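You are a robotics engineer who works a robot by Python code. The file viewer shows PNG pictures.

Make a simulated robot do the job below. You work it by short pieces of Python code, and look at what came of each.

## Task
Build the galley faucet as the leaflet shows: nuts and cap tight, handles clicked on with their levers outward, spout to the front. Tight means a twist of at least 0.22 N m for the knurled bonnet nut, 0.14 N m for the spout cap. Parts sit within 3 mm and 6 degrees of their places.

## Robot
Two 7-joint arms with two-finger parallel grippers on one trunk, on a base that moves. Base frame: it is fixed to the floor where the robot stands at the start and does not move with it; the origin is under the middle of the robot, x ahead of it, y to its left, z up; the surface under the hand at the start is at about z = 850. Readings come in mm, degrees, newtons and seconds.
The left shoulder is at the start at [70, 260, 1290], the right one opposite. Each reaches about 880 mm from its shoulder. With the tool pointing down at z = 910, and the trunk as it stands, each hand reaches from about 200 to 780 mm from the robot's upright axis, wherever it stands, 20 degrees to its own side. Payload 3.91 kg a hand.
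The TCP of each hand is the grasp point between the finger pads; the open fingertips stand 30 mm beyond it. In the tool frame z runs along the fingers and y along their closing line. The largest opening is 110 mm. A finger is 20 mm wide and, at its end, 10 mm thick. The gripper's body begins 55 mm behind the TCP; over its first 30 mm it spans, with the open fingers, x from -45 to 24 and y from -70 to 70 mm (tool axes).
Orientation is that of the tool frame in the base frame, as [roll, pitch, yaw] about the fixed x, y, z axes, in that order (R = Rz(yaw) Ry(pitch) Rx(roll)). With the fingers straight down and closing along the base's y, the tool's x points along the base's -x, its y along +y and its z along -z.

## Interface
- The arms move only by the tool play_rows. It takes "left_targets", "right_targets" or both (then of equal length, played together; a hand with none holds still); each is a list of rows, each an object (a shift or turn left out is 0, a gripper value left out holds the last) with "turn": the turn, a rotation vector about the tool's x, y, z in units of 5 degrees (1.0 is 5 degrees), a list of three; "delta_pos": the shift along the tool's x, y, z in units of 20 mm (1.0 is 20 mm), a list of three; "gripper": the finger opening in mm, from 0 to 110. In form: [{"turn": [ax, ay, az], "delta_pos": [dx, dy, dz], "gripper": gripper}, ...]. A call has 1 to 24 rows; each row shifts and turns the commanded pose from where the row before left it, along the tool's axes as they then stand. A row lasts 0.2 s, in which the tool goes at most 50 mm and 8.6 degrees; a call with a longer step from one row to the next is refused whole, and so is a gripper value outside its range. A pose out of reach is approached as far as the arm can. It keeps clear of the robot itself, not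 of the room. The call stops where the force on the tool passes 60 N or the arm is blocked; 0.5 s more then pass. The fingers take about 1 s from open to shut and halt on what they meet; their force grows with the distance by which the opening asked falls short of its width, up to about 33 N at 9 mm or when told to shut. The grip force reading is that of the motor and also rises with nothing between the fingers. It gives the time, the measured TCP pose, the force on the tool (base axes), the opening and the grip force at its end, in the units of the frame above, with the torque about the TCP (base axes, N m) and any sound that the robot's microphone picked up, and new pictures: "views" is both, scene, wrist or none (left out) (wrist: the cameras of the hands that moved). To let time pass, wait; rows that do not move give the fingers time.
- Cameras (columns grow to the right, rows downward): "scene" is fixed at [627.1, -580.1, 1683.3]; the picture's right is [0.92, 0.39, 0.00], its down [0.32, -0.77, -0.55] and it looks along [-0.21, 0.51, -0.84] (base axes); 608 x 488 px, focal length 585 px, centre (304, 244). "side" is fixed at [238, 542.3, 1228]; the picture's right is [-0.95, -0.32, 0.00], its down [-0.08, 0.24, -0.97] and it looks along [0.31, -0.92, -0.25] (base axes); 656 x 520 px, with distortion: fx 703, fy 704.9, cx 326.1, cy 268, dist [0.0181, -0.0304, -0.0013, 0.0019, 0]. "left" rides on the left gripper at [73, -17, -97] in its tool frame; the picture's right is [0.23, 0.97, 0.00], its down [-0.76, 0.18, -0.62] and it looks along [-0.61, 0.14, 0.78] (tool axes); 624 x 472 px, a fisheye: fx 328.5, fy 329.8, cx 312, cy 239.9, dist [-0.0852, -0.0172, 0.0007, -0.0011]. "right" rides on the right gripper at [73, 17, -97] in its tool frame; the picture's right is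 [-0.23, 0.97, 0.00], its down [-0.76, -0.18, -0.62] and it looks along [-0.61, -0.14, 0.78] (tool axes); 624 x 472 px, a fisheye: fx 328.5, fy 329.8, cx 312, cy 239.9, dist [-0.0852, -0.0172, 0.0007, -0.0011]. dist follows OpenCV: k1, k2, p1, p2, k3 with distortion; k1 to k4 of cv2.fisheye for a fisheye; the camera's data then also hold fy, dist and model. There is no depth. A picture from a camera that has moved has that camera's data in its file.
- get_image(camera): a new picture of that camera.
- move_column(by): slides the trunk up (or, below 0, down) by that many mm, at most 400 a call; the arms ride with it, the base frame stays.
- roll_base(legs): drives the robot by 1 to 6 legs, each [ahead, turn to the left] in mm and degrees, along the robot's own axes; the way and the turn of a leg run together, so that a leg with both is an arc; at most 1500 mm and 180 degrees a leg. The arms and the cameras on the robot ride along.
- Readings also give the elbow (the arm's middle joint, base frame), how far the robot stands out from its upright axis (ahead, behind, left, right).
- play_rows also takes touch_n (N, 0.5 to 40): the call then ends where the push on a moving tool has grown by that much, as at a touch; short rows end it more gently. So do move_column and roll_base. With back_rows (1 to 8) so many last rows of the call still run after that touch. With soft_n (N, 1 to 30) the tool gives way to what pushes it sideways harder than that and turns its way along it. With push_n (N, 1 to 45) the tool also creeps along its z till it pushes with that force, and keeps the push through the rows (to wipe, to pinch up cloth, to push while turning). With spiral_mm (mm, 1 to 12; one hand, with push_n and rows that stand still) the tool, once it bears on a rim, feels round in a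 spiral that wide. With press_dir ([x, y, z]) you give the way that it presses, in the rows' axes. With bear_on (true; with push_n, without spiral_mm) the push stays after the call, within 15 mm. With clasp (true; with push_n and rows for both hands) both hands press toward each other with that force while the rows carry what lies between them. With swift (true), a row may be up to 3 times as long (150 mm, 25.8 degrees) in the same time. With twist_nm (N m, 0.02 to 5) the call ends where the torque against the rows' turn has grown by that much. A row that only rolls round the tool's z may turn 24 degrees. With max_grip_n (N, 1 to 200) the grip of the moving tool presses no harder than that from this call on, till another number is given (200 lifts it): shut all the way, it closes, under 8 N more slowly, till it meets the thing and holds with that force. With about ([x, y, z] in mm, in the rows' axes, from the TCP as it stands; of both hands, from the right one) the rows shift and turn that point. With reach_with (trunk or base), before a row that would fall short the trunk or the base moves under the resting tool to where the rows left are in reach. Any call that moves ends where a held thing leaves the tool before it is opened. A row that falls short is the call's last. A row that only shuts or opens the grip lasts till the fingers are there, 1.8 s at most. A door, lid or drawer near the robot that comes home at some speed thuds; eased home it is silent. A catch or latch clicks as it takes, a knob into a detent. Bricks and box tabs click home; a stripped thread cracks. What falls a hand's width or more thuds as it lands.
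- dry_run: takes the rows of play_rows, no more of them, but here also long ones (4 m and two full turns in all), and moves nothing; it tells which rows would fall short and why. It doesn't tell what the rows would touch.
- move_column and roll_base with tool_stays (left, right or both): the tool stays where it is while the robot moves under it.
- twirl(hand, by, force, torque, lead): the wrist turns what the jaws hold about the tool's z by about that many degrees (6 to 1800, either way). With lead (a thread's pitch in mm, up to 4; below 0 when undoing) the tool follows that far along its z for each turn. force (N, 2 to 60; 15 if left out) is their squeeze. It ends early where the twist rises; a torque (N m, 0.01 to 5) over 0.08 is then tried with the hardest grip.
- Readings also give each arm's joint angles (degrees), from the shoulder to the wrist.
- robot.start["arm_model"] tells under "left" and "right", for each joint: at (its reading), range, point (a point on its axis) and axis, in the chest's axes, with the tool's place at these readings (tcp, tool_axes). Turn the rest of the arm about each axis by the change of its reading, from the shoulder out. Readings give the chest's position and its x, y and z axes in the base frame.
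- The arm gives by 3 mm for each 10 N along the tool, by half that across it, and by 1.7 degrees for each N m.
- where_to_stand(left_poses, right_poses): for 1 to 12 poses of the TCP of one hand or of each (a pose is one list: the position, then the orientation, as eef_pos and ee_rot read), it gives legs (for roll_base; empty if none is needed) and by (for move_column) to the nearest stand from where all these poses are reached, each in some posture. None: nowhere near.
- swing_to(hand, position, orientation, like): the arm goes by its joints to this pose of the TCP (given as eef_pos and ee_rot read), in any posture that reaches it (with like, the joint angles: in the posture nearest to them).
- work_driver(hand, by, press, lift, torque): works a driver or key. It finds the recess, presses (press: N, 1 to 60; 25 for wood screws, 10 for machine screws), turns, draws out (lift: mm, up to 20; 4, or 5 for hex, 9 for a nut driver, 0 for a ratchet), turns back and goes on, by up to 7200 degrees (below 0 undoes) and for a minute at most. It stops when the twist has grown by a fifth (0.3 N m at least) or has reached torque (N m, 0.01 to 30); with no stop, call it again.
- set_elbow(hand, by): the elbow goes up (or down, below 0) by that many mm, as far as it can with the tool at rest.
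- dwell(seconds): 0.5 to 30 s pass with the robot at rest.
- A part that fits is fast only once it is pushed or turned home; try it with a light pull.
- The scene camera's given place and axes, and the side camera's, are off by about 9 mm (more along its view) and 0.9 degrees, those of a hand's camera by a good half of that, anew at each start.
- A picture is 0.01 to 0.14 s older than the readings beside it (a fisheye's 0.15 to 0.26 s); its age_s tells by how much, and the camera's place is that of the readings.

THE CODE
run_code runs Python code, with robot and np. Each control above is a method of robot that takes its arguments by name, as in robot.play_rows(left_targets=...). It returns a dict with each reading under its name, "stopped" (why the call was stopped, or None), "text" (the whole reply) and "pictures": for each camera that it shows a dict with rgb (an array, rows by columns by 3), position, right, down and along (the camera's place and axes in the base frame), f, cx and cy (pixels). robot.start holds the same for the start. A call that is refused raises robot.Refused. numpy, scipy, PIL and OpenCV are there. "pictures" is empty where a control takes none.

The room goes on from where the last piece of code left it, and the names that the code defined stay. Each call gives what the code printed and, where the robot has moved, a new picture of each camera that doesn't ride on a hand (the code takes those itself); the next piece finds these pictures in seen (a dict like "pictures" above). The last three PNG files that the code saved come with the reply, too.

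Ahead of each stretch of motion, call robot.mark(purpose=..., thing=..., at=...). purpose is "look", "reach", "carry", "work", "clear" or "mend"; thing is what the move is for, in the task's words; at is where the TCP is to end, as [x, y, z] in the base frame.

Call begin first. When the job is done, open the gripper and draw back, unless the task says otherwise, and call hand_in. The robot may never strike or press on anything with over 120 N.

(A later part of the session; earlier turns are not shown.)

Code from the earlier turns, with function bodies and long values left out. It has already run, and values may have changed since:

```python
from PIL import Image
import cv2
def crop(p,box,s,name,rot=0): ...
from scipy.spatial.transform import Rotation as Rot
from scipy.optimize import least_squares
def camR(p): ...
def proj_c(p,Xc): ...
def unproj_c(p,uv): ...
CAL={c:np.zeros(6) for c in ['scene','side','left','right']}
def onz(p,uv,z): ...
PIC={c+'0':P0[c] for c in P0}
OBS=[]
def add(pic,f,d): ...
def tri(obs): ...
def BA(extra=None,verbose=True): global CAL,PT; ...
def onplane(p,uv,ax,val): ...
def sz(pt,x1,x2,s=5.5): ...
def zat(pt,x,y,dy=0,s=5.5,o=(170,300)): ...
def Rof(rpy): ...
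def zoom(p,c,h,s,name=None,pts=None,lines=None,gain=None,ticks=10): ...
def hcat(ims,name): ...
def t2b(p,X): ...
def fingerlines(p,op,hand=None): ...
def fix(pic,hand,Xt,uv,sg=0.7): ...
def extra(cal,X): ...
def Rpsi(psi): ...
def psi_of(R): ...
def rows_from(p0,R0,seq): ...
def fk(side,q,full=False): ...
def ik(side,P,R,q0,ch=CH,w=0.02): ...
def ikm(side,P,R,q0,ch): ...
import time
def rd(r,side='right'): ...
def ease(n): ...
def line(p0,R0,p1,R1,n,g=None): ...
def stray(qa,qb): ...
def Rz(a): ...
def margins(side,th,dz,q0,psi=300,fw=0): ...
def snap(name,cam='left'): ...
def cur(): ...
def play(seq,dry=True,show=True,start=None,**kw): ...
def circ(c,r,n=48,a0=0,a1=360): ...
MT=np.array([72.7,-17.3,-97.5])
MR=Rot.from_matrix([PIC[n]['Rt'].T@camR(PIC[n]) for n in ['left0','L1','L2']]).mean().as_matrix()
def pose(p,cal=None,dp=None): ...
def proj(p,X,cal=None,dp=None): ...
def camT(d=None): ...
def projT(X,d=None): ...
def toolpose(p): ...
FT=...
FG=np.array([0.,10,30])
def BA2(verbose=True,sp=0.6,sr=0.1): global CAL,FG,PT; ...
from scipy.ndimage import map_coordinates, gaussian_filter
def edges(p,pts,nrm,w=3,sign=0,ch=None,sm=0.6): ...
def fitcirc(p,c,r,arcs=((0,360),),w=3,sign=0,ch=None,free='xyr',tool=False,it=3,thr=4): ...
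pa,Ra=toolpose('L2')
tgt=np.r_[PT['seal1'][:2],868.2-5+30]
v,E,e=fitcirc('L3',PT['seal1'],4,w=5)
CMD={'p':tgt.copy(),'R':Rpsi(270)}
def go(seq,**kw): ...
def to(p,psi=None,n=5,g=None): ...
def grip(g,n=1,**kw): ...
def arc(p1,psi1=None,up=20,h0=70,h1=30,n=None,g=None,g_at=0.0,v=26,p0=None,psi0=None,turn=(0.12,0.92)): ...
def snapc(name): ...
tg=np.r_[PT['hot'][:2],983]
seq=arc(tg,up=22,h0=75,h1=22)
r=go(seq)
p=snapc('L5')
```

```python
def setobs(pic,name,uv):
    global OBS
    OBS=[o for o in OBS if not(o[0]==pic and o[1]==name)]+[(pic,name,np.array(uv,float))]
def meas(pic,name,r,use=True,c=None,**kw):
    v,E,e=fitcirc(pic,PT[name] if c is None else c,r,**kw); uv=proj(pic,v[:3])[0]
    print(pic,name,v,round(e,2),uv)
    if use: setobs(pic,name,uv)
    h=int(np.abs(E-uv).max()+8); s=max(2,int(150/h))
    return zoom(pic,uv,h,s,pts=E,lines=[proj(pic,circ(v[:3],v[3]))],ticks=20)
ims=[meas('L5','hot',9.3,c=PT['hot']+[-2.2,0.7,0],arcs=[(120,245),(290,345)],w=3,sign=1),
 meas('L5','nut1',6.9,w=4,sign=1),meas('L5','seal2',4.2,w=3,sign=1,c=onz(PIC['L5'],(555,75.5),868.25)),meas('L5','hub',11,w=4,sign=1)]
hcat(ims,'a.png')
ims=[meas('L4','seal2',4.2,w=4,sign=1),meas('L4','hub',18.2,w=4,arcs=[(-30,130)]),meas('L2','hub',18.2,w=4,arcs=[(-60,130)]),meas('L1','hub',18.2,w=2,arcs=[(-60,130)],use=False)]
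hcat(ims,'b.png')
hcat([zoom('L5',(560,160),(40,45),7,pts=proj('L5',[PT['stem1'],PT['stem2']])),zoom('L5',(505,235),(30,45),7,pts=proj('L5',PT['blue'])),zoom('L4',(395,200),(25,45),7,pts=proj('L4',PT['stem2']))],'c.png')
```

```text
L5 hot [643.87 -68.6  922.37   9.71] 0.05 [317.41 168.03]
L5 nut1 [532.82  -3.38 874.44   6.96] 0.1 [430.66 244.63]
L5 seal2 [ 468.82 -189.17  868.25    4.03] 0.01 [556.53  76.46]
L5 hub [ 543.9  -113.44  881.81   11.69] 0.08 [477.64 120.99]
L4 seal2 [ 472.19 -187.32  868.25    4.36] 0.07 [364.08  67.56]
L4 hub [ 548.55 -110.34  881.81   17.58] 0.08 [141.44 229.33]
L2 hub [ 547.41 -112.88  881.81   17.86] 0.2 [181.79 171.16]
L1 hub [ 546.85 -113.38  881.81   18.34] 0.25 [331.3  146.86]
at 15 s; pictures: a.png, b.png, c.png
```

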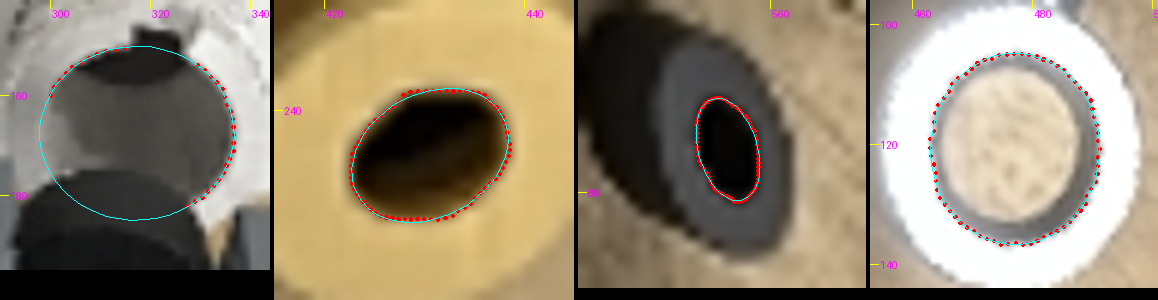

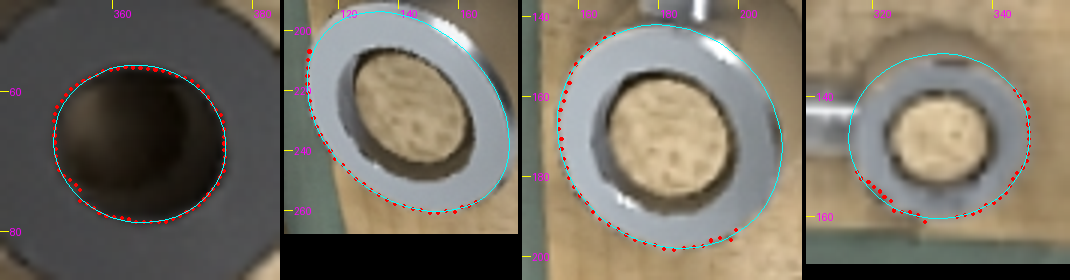

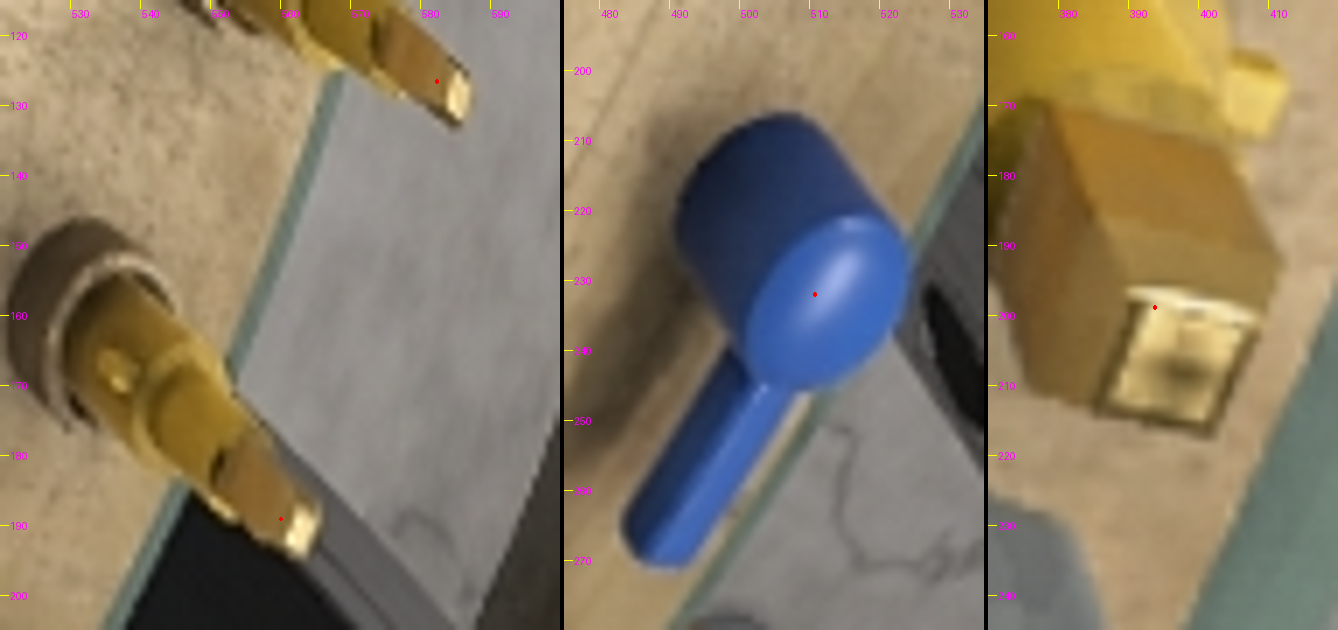

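```python
setobs('L5','stem1',(563.2,190.7));setobs('L5','stem2',(585.4,128.6));setobs('L5','blue',(512.8,233.3));setobs('L5','s_hb',(259,171.0))
setobs('L4','stem2',(397.0,206.8))
setobs('L3','seal1',proj('L3',[480.01,-128.31,868.25])[0])
meas('L3','seal2',4.2,w=5,sign=1); meas('L3','hub',17.8,w=5,arcs=[(-30,130)],c=PT['hub']+[2,3,0])
FT+= [(24.8,1,-1,(284,171.3),.6),(24.8,1,1,(347.2,184),.6)]
CHAIN=[('L2','L3',PIC['L3']['cmd'][0]-pa,0.35),('L3','L4',np.zeros(3),0.3),('L4','L5',PIC['L5']['cmd'][0]-PIC['L4']['cmd'][0],0.8)]
def BA3(verbose=True,sp=0.8,sr=0.12,show=None):
    global CAL,PT,FG
    names=sorted({o[1] for o in OBS if sum(1 for q in OBS if q[1]==o[1])>1})
    X0=np.array([PT[n] if n in PT else tri([(o[0],o[2]) for o in OBS if o[1]==n]) for n in names])
    cams=['scene','side','left','right']
    sig={'scene':[5,5,8,.55,.55,.55],'side':[5,5,8,.55,.55,.55],'left':[3,3,5,.4,.4,.4],'right':[3,3,5,.4,.4,.4]}
    ob=[o for o in OBS if o[1] in names]
    pics=sorted({o[0] for o in ob}); mv=[pc for pc in pics if PIC[pc]['cam']=='left']
    grp={pc:([names.index(o[1]) for o in ob if o[0]==pc],np.array([o[2] for o in ob if o[0]==pc])) for pc in pics}
    n0=27+6*len(mv)
    base={pc:(np.array(PIC[pc]['position']),camR(PIC[pc])) for pc in pics}
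    def rv(a): return cv2.Rodrigues(np.radians(a))[0]
    ZC=[(a,b) for a,b in [('hot','cold'),('b_hf','b_cf'),('b_hb','b_hf'),('s_hf','s_cf'),('s_hf','s_hb'),('blue','red'),('nut1','nut2'),('seal1','seal2'),('stem1','stem2')]]
    FTa=np.array([f[:3] for f in FT]);FTu=np.array([f[3] for f in FT]);FTs=np.array([f[4] for f in FT])[:,None]
    def res(v):
        cal={c:v[6*i:6*i+6] for i,c in enumerate(cams)}; Rc={c:rv(cal[c][3:]) for c in cams}; fg=v[24:27]; dp={pc:v[27+6*i:33+6*i] for i,pc in enumerate(mv)}; X=v[n0:].reshape(-1,3); Xd=dict(zip(names,X))
        r=[(cal[c]/sig[c]) for c in cams]+[(fg-[0,10,30])/[1,.4,.6]]
        tt=MT+MR@cal['left'][:3]; RR=MR@Rc['left']; TP={}
        for pc,(ii,uv) in grp.items():
            p=PIC[pc]; t,R=base[pc]; t=t+R@cal[p['cam']][:3]; R=R@Rc[p['cam']]
            if pc in dp:
                e=dp[pc]; t=t+e[:3]; R=rv(e[3:])@R; k=3 if pc=='left0' else 1
                Rt=R@RR.T; TP[pc]=t-Rt@tt
                D=Rt@p['Rt'].T
                r.append(e/(np.array([sp]*3+[sr]*3)*k)); r.append((TP[pc]-p['tcp'])/(sp*k)); r.append(np.degrees([D[2,1]-D[1,2],D[0,2]-D[2,0],D[1,0]-D[0,1]])/2/(sr*k))
            r.append(((proj_c(p,(X[ii]-t)@R)-uv)/0.4).ravel())
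        for a,b,d,sg in CHAIN:
            if a in TP and b in TP: r.append((TP[b]-TP[a]-d)/sg)
        Q=np.c_[FTa[:,1]*fg[1],FTa[:,2]*(FTa[:,0]/2+fg[0]),np.full(len(FT),fg[2])]
        r.append(((proj_c(PIC['L1'],(Q-tt)@RR)-FTu)/FTs).ravel())
        r.append(np.array([Xd[a][2]-Xd[b][2] for a,b in ZC])/0.3)
        r.append(((Xd['hot']+Xd['cold'])/2-Xd['post'])[:2]/0.2)
        return np.concatenate(r)
    v0=np.r_[np.concatenate([CAL[c] for c in cams]),FG,np.concatenate([PIC[pc].get('dp',np.zeros(6)) for pc in mv]),X0.ravel()]
    s=least_squares(res,v0,loss='soft_l1',f_scale=2,max_nfev=20)
    CAL={c:s.x[6*i:6*i+6] for i,c in enumerate(cams)}; FG=s.x[24:27]; PT.update(dict(zip(names,s.x[n0:].reshape(-1,3))))
    for i,pc in enumerate(mv): PIC[pc]['dp']=s.x[27+6*i:33+6*i]
    sd=np.sqrt(np.diag(np.linalg.inv(s.jac.T@s.jac)))
    print('left',CAL['left'],sd[12:18],'FG',FG,sd[24:27],'cost',round(s.cost,1))
    if verbose:
        for pc in mv:
            tp,Rt=toolpose(pc); print(pc,'tool',tp,Rot.from_matrix(Rt).as_euler('xyz',degrees=True),'dp',PIC[pc]['dp'],'reading-true',PIC[pc]['tcp']-tp,'cmd-true',PIC[pc]['cmd'][0]-tp if 'cmd' in PIC[pc] else '')
        for i,n in enumerate(names):
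            if show is None or n in show: print(n,PT[n],sd[n0+3*i:n0+3+3*i],' '.join(f"{np.linalg.norm(proj(PIC[o[0]],PT[n])[0]-o[2]):.1f}" for o in ob if o[1]==n))
t0=time.time();BA3();print(time.time()-t0)
```

```text
L3 seal2 [ 474.56 -187.45  868.25    4.29] 0.04 [363.5   67.95]
L3 hub [ 549.25 -111.78  881.81   17.23] 0.09 [142.48 228.33]
left [ 1.17 -2.64  9.61  0.21 -0.32  0.63] [0.29 0.48 0.78 0.11 0.11 0.1 ] FG [ 0.8   9.79 29.94] [0.16 0.17 0.59] cost 87.1
L1 tool [ 471.25 -144.28 1163.63] [179.9   -0.03 171.81] dp [-0.74 -0.22 -0.66  0.01  0.02  0.04] reading-true [-0.35  1.18 -0.23] cmd-true 
L2 tool [ 477.07 -131.39  950.4 ] [-179.86    0.25  -90.08] dp [ 0.04  0.87  0.73  0.03 -0.   -0.09] reading-true [-0.27  0.19 -1.1 ] cmd-true 
L3 tool [ 478.79 -128.17  893.45] [179.99   0.15 -89.94] dp [-0.93  0.3   0.67 -0.01  0.1   0.05] reading-true [ 0.01  0.17 -0.55] cmd-true [-0.04 -0.72 -0.25]
L4 tool [ 478.8  -128.05  892.93] [-179.91   -0.22  -90.03] dp [ 0.98  0.1  -0.67 -0.03  0.07  0.13] reading-true [-0.   -0.35  0.67] cmd-true [-0.05 -0.84  0.27]
L5 tool [647.73 -67.56 981.91] [-179.9    -0.22  -89.96] dp [ 0.6   0.42  0.02 -0.02 -0.04  0.11] reading-true [0.67 0.86 1.39] cmd-true [-1.44 -1.4   1.09]
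left0 tool [ 455.63   31.39 1191.89] [-179.99   -0.16  179.96] dp [-0.45  0.47 -1.12  0.04  0.25 -0.06] reading-true [-1.03  1.21  0.81] cmd-true 
b_cb [ 579.13 -384.37  860.44] [0.93 0.92 1.73] 0.6 0.8
b_cf [ 431.89 -384.89  860.92] [0.73 0.79 1.08] 0.3 0.5 0.2 0.4 0.5
b_hb [578.86  43.46 861.12] [0.66 0.82 1.12] 0.1 0.6 0.4 0.4
b_hf [431.82  42.92 861.02] [0.61 0.77 1.09] 0.3 0.2 0.3 0.6
blue [463.21 -37.7  882.84] [0.42 0.54 0.95] 0.1 0.3 0.1 1.0 0.2 0.4 0.3
cap [ 557.92 -357.49  883.82] [0.7  0.74 1.13] 0.4 0.6 0.4 0.2 0.4
cold [ 645.15 -272.72  925.3 ] [0.64 0.68 1.03] 0.2 0.2 0.8 0.3 0.2
green [ 463.35 -218.47  890.93] [0.42 0.48 1.01] 0.7 0.3 0.6 0.2 0.1 0.1
hot [644.93 -69.34 925.16] [0.46 0.59 1.01] 0.4 0.3 0.7 0.3 0.3 0.2
hub [ 546.93 -113.27  884.67] [0.36 0.46 0.93] 0.1 0.0 0.3 0.2 0.1 0.0 0.5 0.5 0.2
nut1 [535.3   -4.6  877.01] [0.46 0.59 0.98] 0.3 0.1 0.2 0.1 0.3 0.1
nut2 [ 500.39 -328.66  876.97] [0.62 0.69 1.  ] 0.5 0.4 0.7 0.3 0.2
post [ 644.91 -170.97  943.22] [0.5  0.59 1.07] 0.2 0.7 0.6
red [ 450.29 -332.67  883.02] [0.63 0.7  0.98] 0.8 0.3 0.5 0.5 0.1
ring [ 466.32 -255.78  868.44] [0.56 0.59 1.23] 0.2 0.5 0.4 0.3
s_cb [ 677.06 -312.42  861.87] [0.85 0.8  1.45] 0.3 0.5 0.4
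s_cf [ 613.32 -312.7   861.94] [0.67 0.72 1.08] 0.4 0.4 0.2 0.3 0.2
s_hb [676.94 -29.53 861.94] [0.56 0.68 1.08] 0.4 0.0 0.3 0.7 0.2
s_hf [612.82 -29.23 862.02] [0.51 0.64 1.06] 0.2 0.3 0.4 0.3 0.6 0.4
seal1 [ 479.01 -129.04  870.79] [0.35 0.48 0.99] 0.4 0.2 0.2 0.3 0.3
seal2 [ 473.79 -187.41  870.93] [0.38 0.43 0.98] 0.0 0.3 0.3 0.2 0.7 0.1 0.6 0.3
stem1 [ 462.81 -101.45  912.16] [0.36 0.48 0.9 ] 0.5 0.3 0.3 1.0 0.4 0.2 0.4
stem2 [ 462.95 -159.16  912.17] [0.36 0.45 0.9 ] 0.5 0.3 0.8 0.2 0.4 0.4 0.2 0.2
4.298501491546631
at 15 s; pictures: none, as the robot has not moved
```

```python
snap('S5','side');snap('C5','scene')
tp,Rt=toolpose('L5'); H={'tcp':tp,'Rt':Rt}
def tipbox(p,H,op):
    L=[]
    for sg in (1,-1):
        y=sg*(op/2+FG[0]); y2=y+sg*9
        L.append(proj(p,t2b(H,[[10,y,0],[10,y,30],[-10,y,30],[-10,y,0]]))); L.append(proj(p,t2b(H,[[10,y,30],[10,y2,30],[-10,y2,30],[-10,y,30]])))
    return L
S=PIC['S5']
a=zoom(S,(148,350),(30,35),12); b=zoom(S,(148,350),(30,35),12,lines=tipbox(S,H,16.7)+[proj(S,circ(PT['hot'],9.6)),proj(S,circ(PT['hot'],13.4))])
hcat([a,b],'a.png')
C=PIC['C5']
hcat([zoom(C,(445,258),(25,28),13),zoom(C,(445,258),(25,28),13,lines=tipbox(C,H,16.7)+[proj(C,circ(PT['hot'],9.6))])],'b.png')
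for z in (22,24,26):
    v,E,e=fitcirc('L5',[0,0,z],8.6,arcs=[(130,230)],tool=True,w=4,sign=1); print('top back edge',v,e)
    v,E,e=fitcirc('L3',[0,0,z],4.1,tool=True,w=4,sign=1); print('hole L3',v,e)
for z in (32,34,36):
    v,E,e=fitcirc('L5',[0,0,z],8.6,arcs=[(-50,40)],tool=True,w=4,sign=1); print('bottom front edge',v,e)
```

```text
top back edge [ 1.43 -0.16 22.    9.05] 0.05426177447951552
hole L3 [ 1.49 -0.37 22.    3.95] 0.08539145771789447
top back edge [ 0.24  0.11 24.    9.25] 0.06672889737109156
hole L3 [ 0.26 -0.09 24.    4.03] 0.08429671503510439
top back edge [-1.05  0.4  26.    9.36] 0.058410994993479015
hole L3 [-0.97  0.18 26.    4.1 ] 0.08455729271865398
bottom front edge [ 0.83  0.04 32.    8.93] 0.05245280689844822
bottom front edge [-0.32  0.3  34.    9.09] 0.051035614083328795
bottom front edge [-1.48  0.55 36.    9.26] 0.051196840341567906
at 15 s; pictures: a.png, b.png
```

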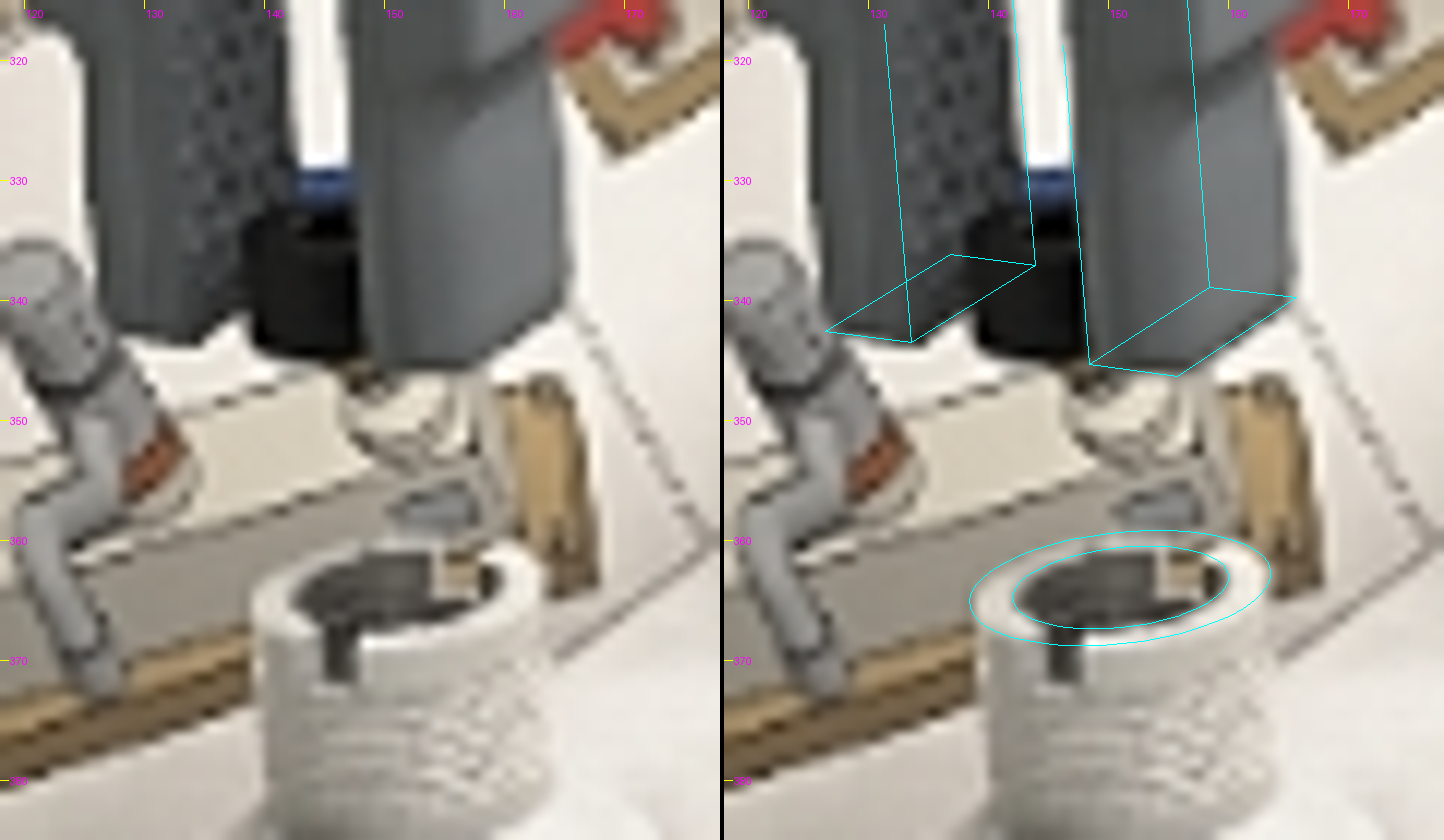

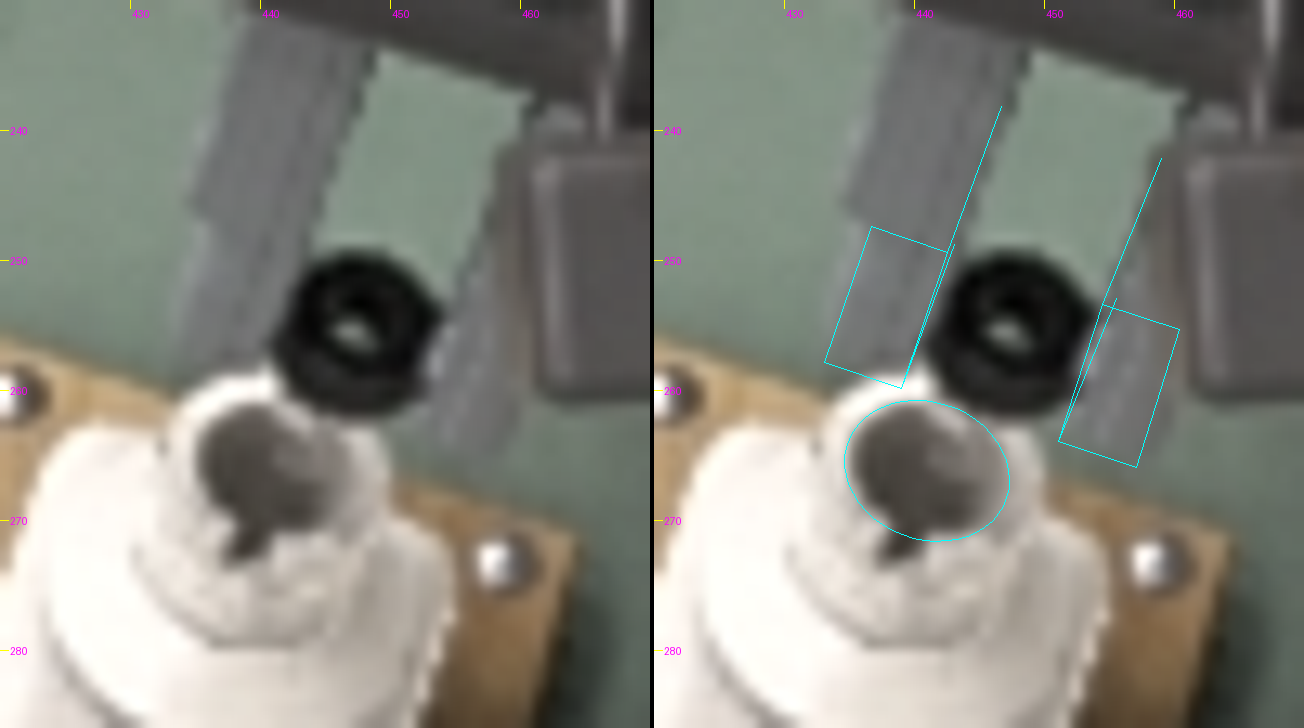

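```python
v,E,e=fitcirc('L5',PT['hot'],9.5,arcs=[(120,245),(290,345)],w=3,sign=1); print('well',v,e)
tp,Rt=toolpose('L5'); CMD['p']=tp.copy()
off=np.array([1.25,-0.2,31.4])
tg=np.r_[v[:2],0]-Rt@off; tg[2]=959.0; print(tg)
r=go(to(tg,n=4))
p=snapc('L6'); snap('S6','side')
tp,Rt=toolpose('L6')
zw=PT['hot'][2]
a=zoom('L6',(312,195),(45,45),12,lines=[projT(circ([1.25,-.2,31.4],8.8)),projT(circ([1.25,-.2,959-zw],9.6)),projT(circ([1.25,-.2,959-zw],13.2))])
b=zoom('L6',(312,195),(45,45),12)
b.save('a.png');a.save('b.png')
zoom('S6',(150,362),(25,22),18,'c.png')
```

```text
well [644.84 -69.36 925.16   9.51] 0.0593472267682813
[644.58 -67.99 959.  ]
t=15.9 pos=[645.0, -68.0, 959.4] rot=[-180.0, -0.3, -90.0] F=[-0.2, 0.5, -0.5] T=[0.01, -0.02, 0.01] op=16.7 gf=16.0 q=[102.6, 51.7, -125.0, 100.2, -63.8, 3.2, -87.0] stop=None
   >> left joints allow a turn about the tool's z of: [90.0, -260.0]
L6 cam in tool [ 72.51 -18.1  -97.52] False
   cam-derived tool [646.1  -67.49 959.6 ] reading [645.  -68.  959.4] cmd [644.58 -67.99 959.  ]
at 16 s; pictures: scene, side, a.png, b.png, c.png
```

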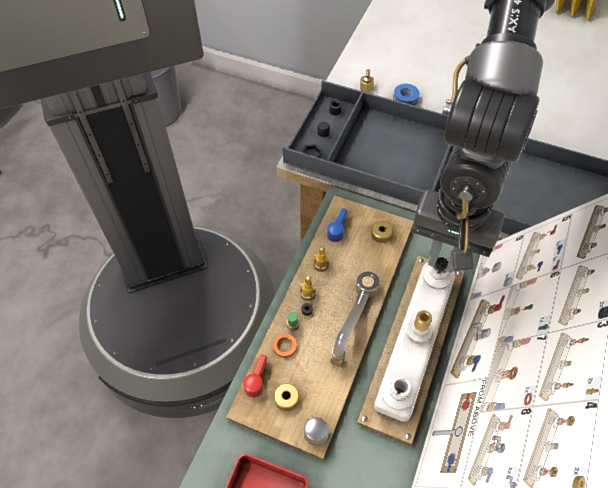

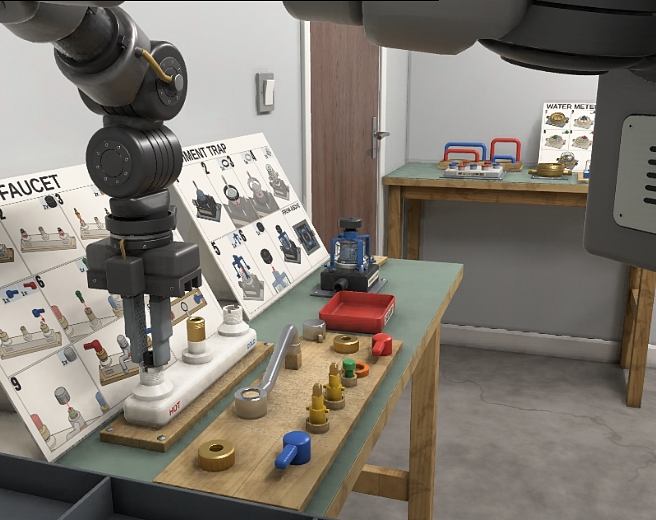

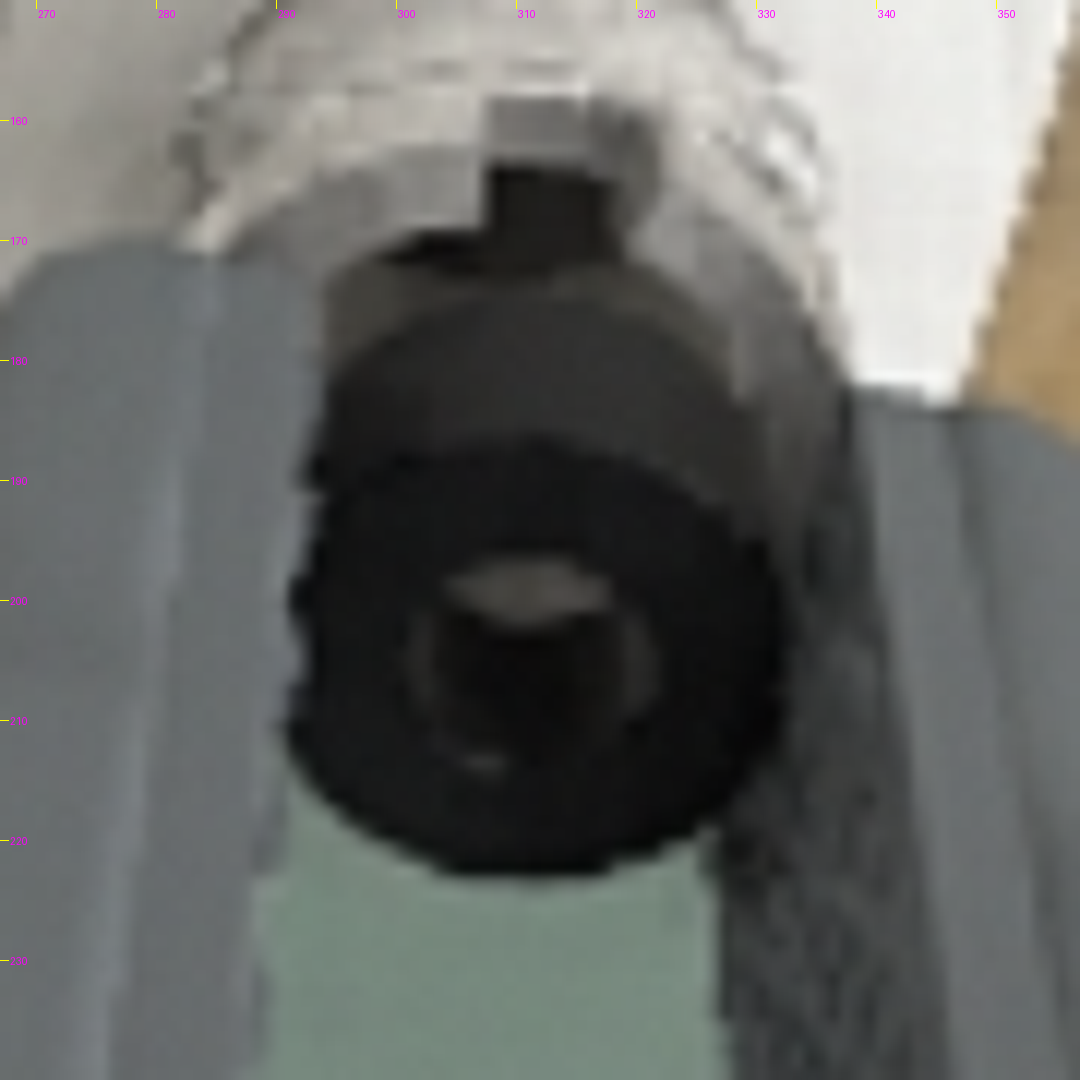

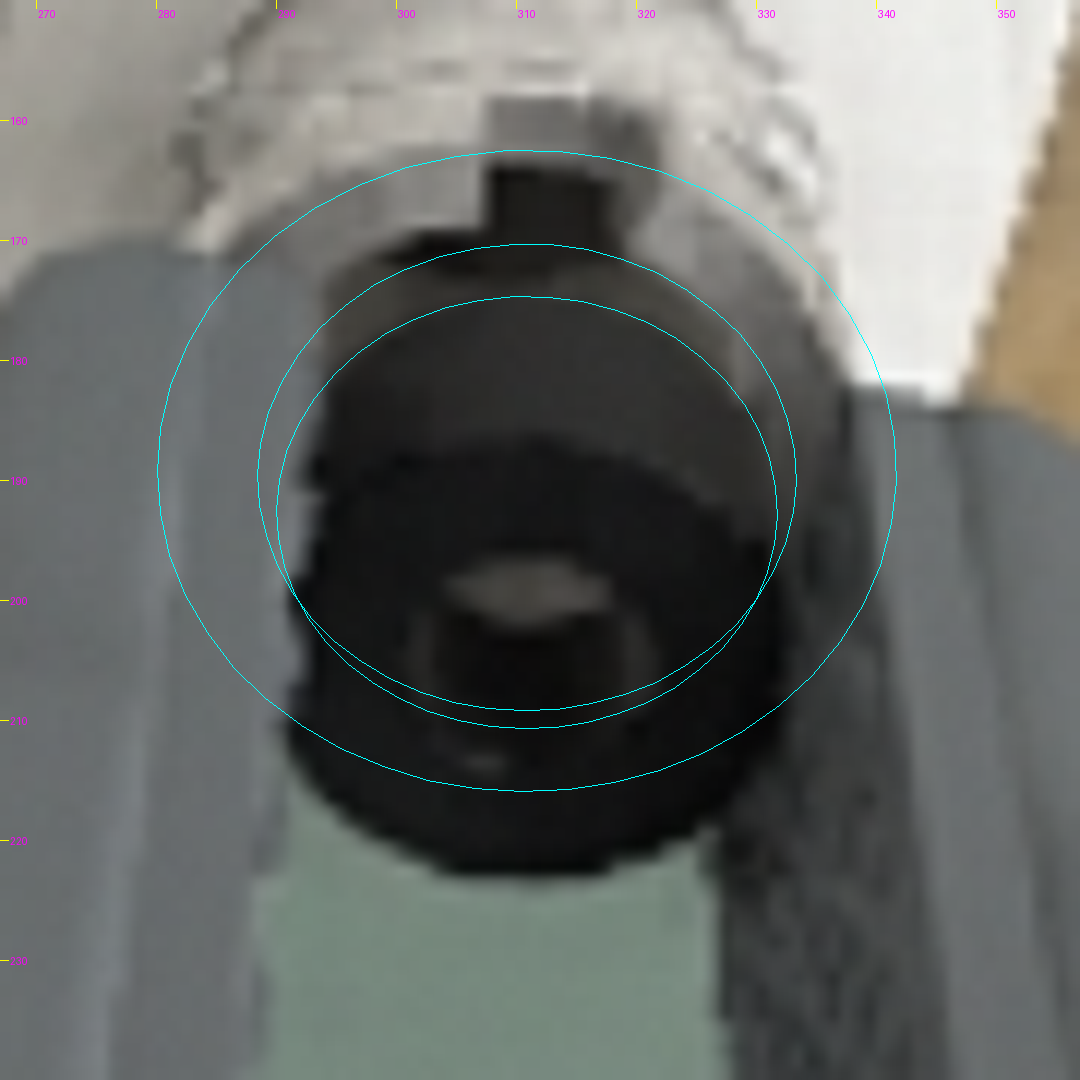

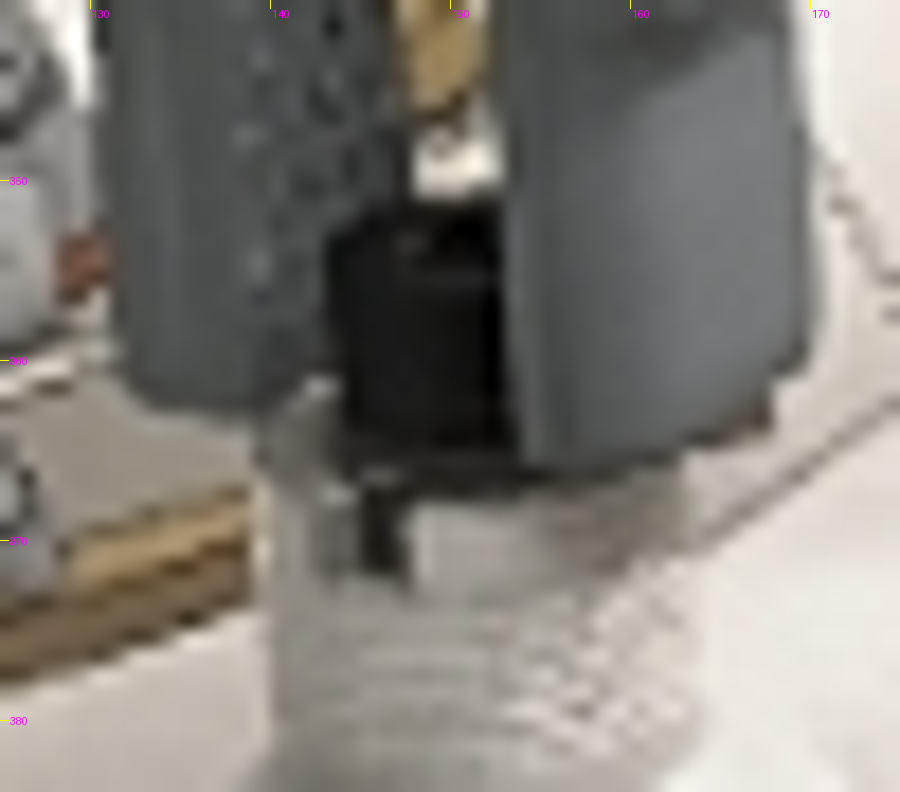

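```python
def landm(pic,items,show=True):
    ims=[]
    for name,r_,kw in items: ims.append(meas(pic,name,r_,**kw))
    return ims
ims=landm('L6',[('nut1',6.9,dict(w=5,sign=1)),('hub',11.6,dict(w=4,sign=1)),('seal2',4.2,dict(w=4,sign=1))])
for pc in ['L5','L6']:
    ims.append(meas(pc,'s_hb',4.0,w=4,c=PT['s_hb']+[0.5,0,0],use=False))
v,E,e=fitcirc('L6',PT['hot']+[2.5,0.5,0],9.5,arcs=[(205,245),(290,320)],w=3,sign=1,free='xy'); print('well',v,e, 'in tool',(v[:3]-toolpose('L6')[0])@toolpose('L6')[1])
ims.append(zoom('L6',(312,185),30,6,pts=E,lines=[proj('L6',circ(v[:3],v[3]))]))
hcat(ims[:3],'a.png');hcat(ims[3:],'b.png')
Image.fromarray(PIC['L6']['rgb']).resize((1248,944),Image.BICUBIC).save('c.png')
```

```text
L6 nut1 [538.96  -4.22 877.01   6.78] 0.1 [432.94 261.97]
L6 hub [ 550.23 -111.97  884.67   11.4 ] 0.07 [486.7  131.18]
L6 seal2 [ 474.83 -186.48  870.93    6.19] 0.45 [569.65  82.75]
L5 s_hb [677.45 -29.12 861.94   4.26] 0.16 [258.45 171.4 ]
L6 s_hb [677.28 -29.77 861.94   1.74] 0.07 [251.78 185.04]
well [647.41 -69.18 925.16   9.5 ] 0.04700200534813703 in tool [ 1.59 -1.28 34.45]
at 16 s; pictures: a.png, b.png, c.png
```

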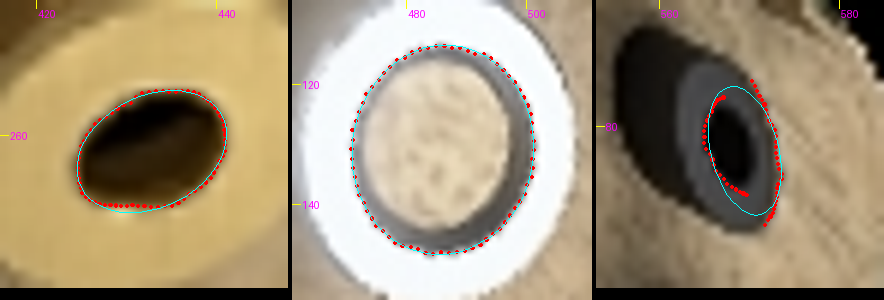

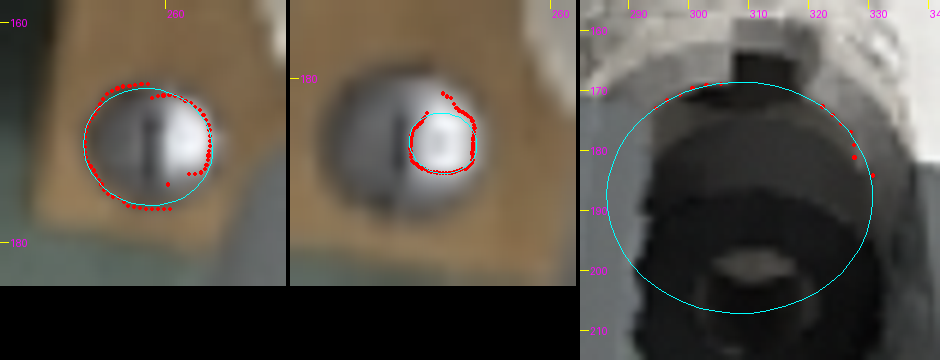

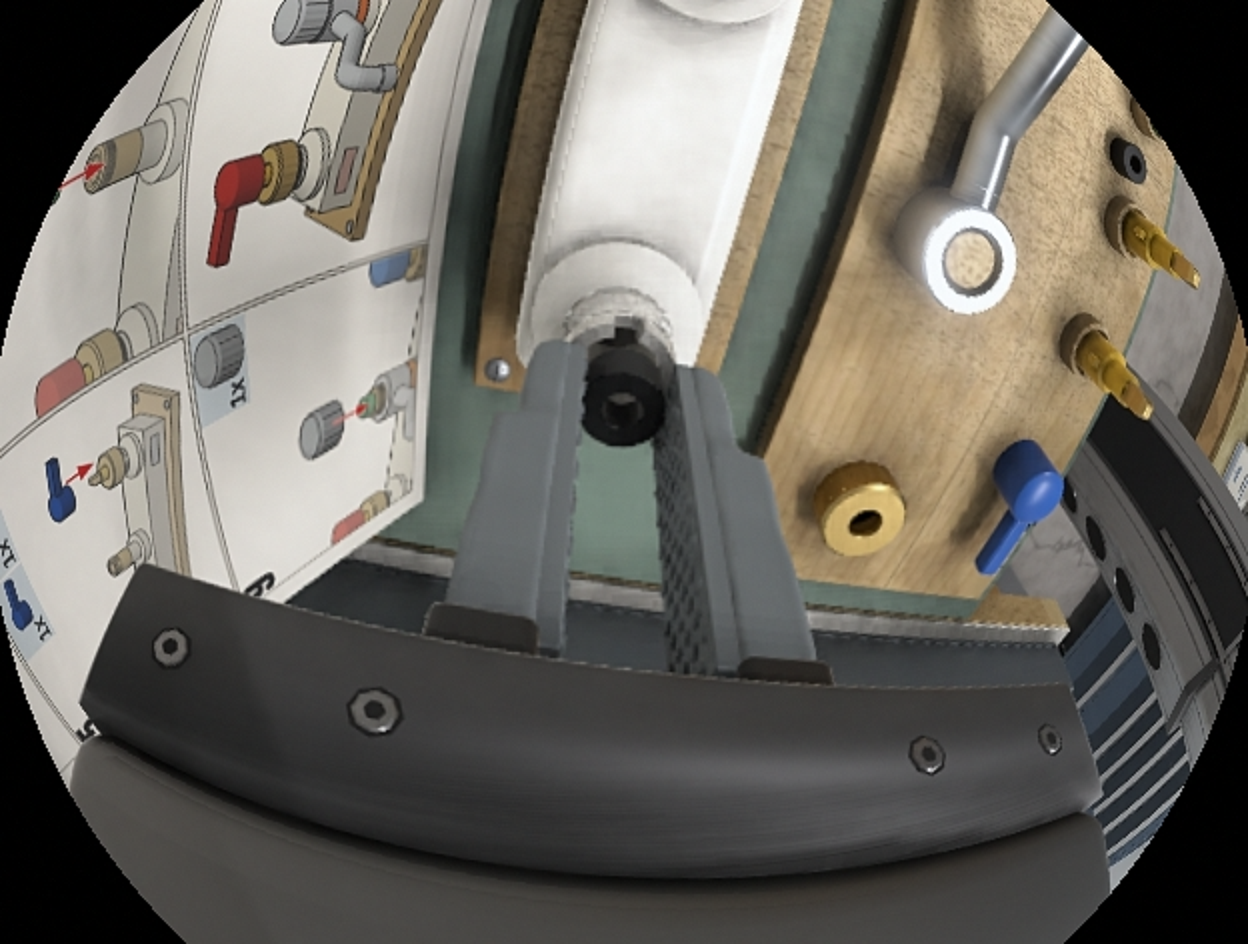

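```python
OBS=[o for o in OBS if not(o[0]=='L6' and o[1]=='seal2')]
setobs('L6','hot',proj('L6',v[:3])[0]); setobs('L6','s_hb',(249.0,184.9))
c=CMD['p'].copy()
seq=[(c+[1.1,-0.3,-0.8],Rpsi(270),None)]+[(c+[1.1,-0.3,-0.8-0.8*k],Rpsi(270),None) for k in range(1,8)]
r=go(seq,touch_n=2.0)
p=snapc('L7'); snap('S7','side')
zoom('L7',(312,195),(45,45),12,'a.png',lines=[projT(circ([1.25,-.2,30],9.5))])
zoom('S7',(150,362),(25,22),18,'b.png')
```

```text
t=17.8 pos=[644.1, -68.2, 955.2] rot=[-180.0, -0.3, -90.0] F=[0.0, 0.1, 0.1] T=[0.01, 0.0, -0.03] op=16.7 gf=16.4 q=[102.1, 51.6, -125.0, 99.9, -63.5, 3.0, -87.1] stop=stopped in row 7 (left hand): the force on the tool changed by as much as was asked; the commanded pose now lies on the row's line, as far along as the tool got
   >> left joints allow a turn about the tool's z of: [90.0, -260.0]
   >> stopped in row 7 (left hand): the force on the tool changed by as much as was asked; the commanded pose now lies on the row's line, as far along as the tool got
L7 cam in tool [ 72.31 -17.7  -97.82] False
   cam-derived tool [644.66 -67.6  955.65] reading [644.1 -68.2 955.2] cmd [645.68 -68.29 952.6 ]
at 18 s; pictures: scene, side, a.png, b.png
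```

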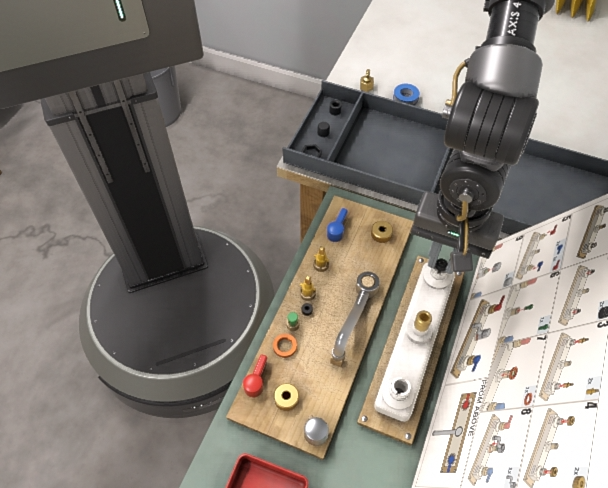

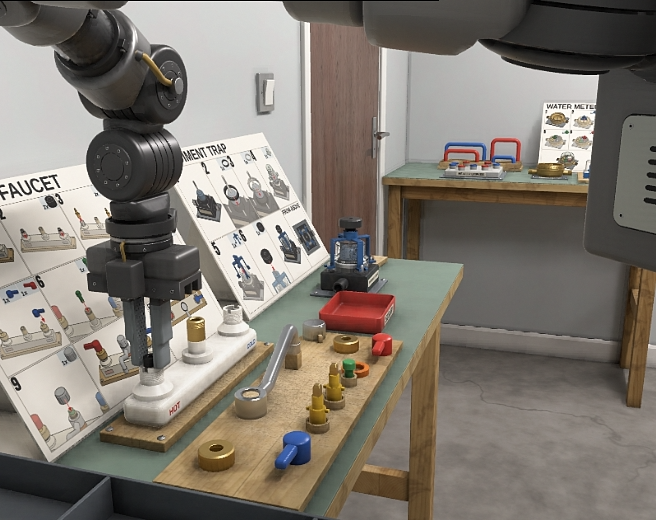

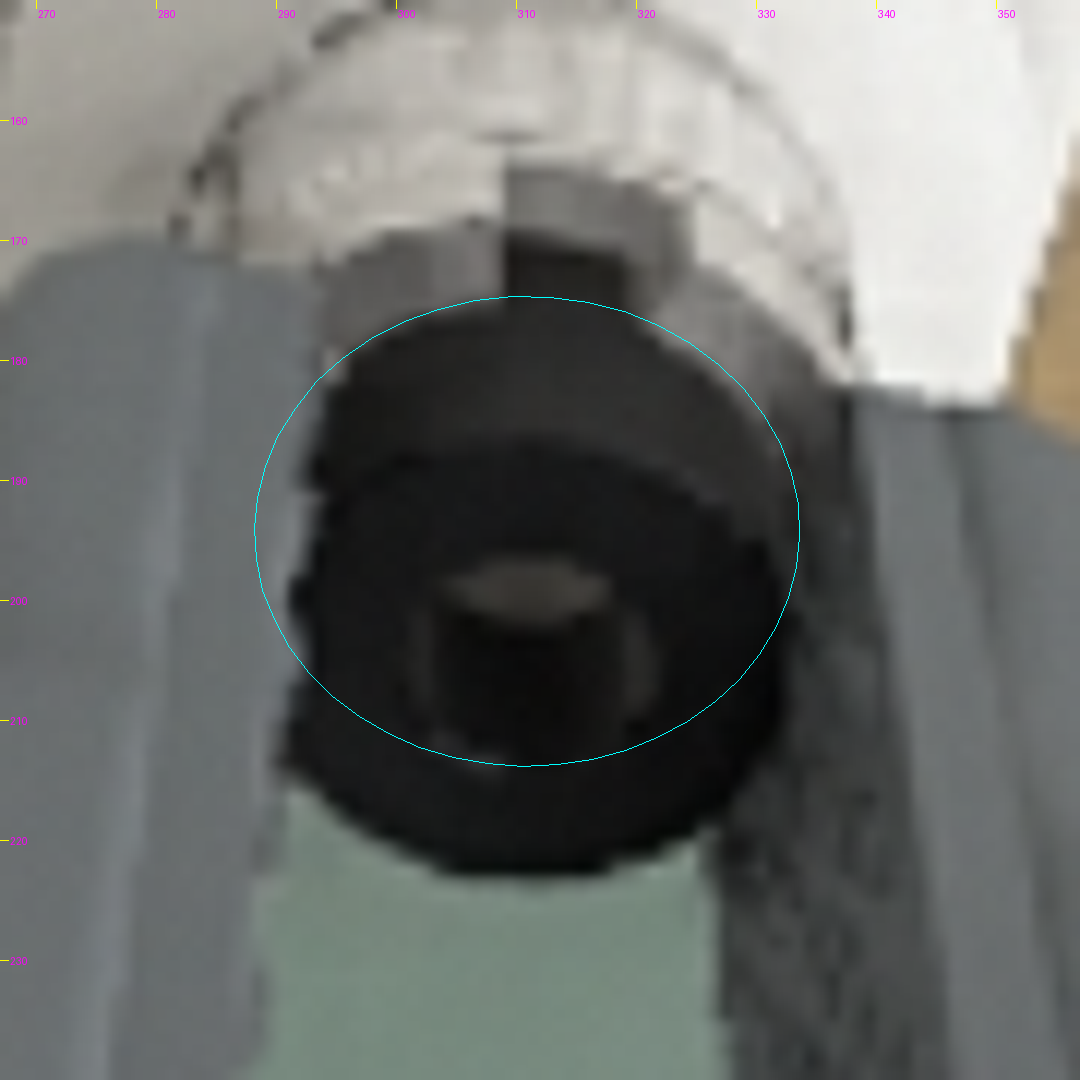

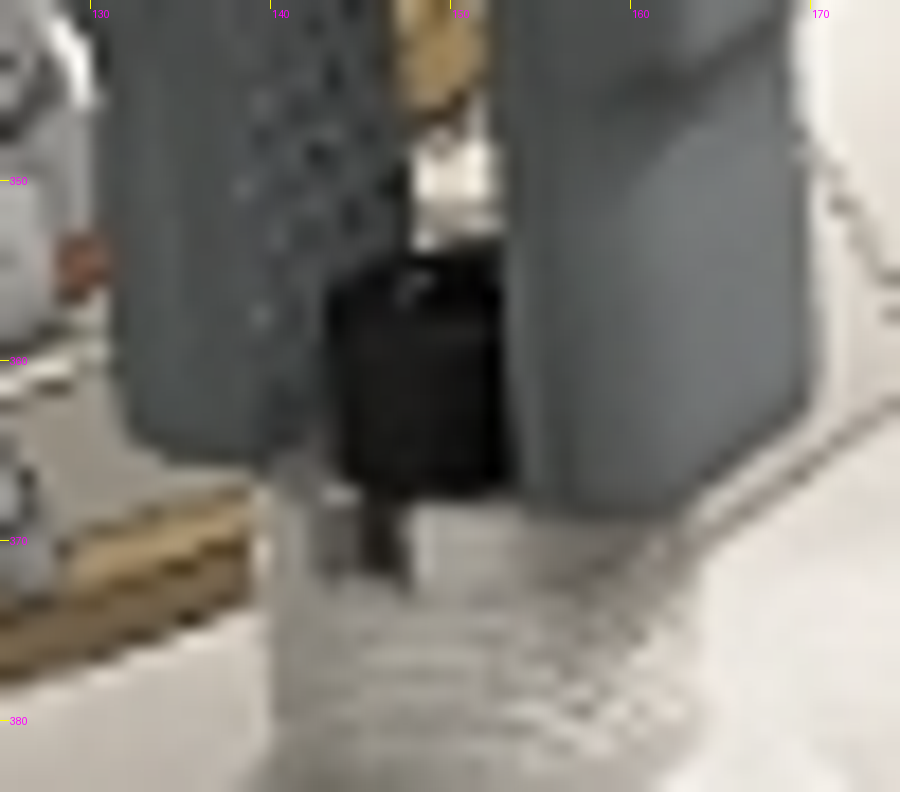

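```python
CMD['p']=np.array([645.0,-68.2,955.3])
robot.mark(purpose='clear',thing='first seal',at=[645,-68,956])
r=grip(25,n=2)
p=snapc('L8')
zoom('L8',(312,190),(45,45),12,'a.png')
```

```text
t=18.6 pos=[644.1, -68.3, 955.2] rot=[-180.0, -0.3, -90.0] F=[-0.3, -0.5, 1.0] T=[0.03, 0.01, 0.02] op=24.8 gf=0.1 q=[102.1, 51.6, -125.0, 99.9, -63.5, 3.0, -87.1] stop=None
   >> left joints allow a turn about the tool's z of: [90.0, -260.0]
L8 cam in tool [ 72.31 -17.8  -97.82] False
   cam-derived tool [644.77 -67.68 955.66] reading [644.1 -68.3 955.2] cmd [645.  -68.2 955.3]
at 19 s; pictures: scene, side, a.png
```

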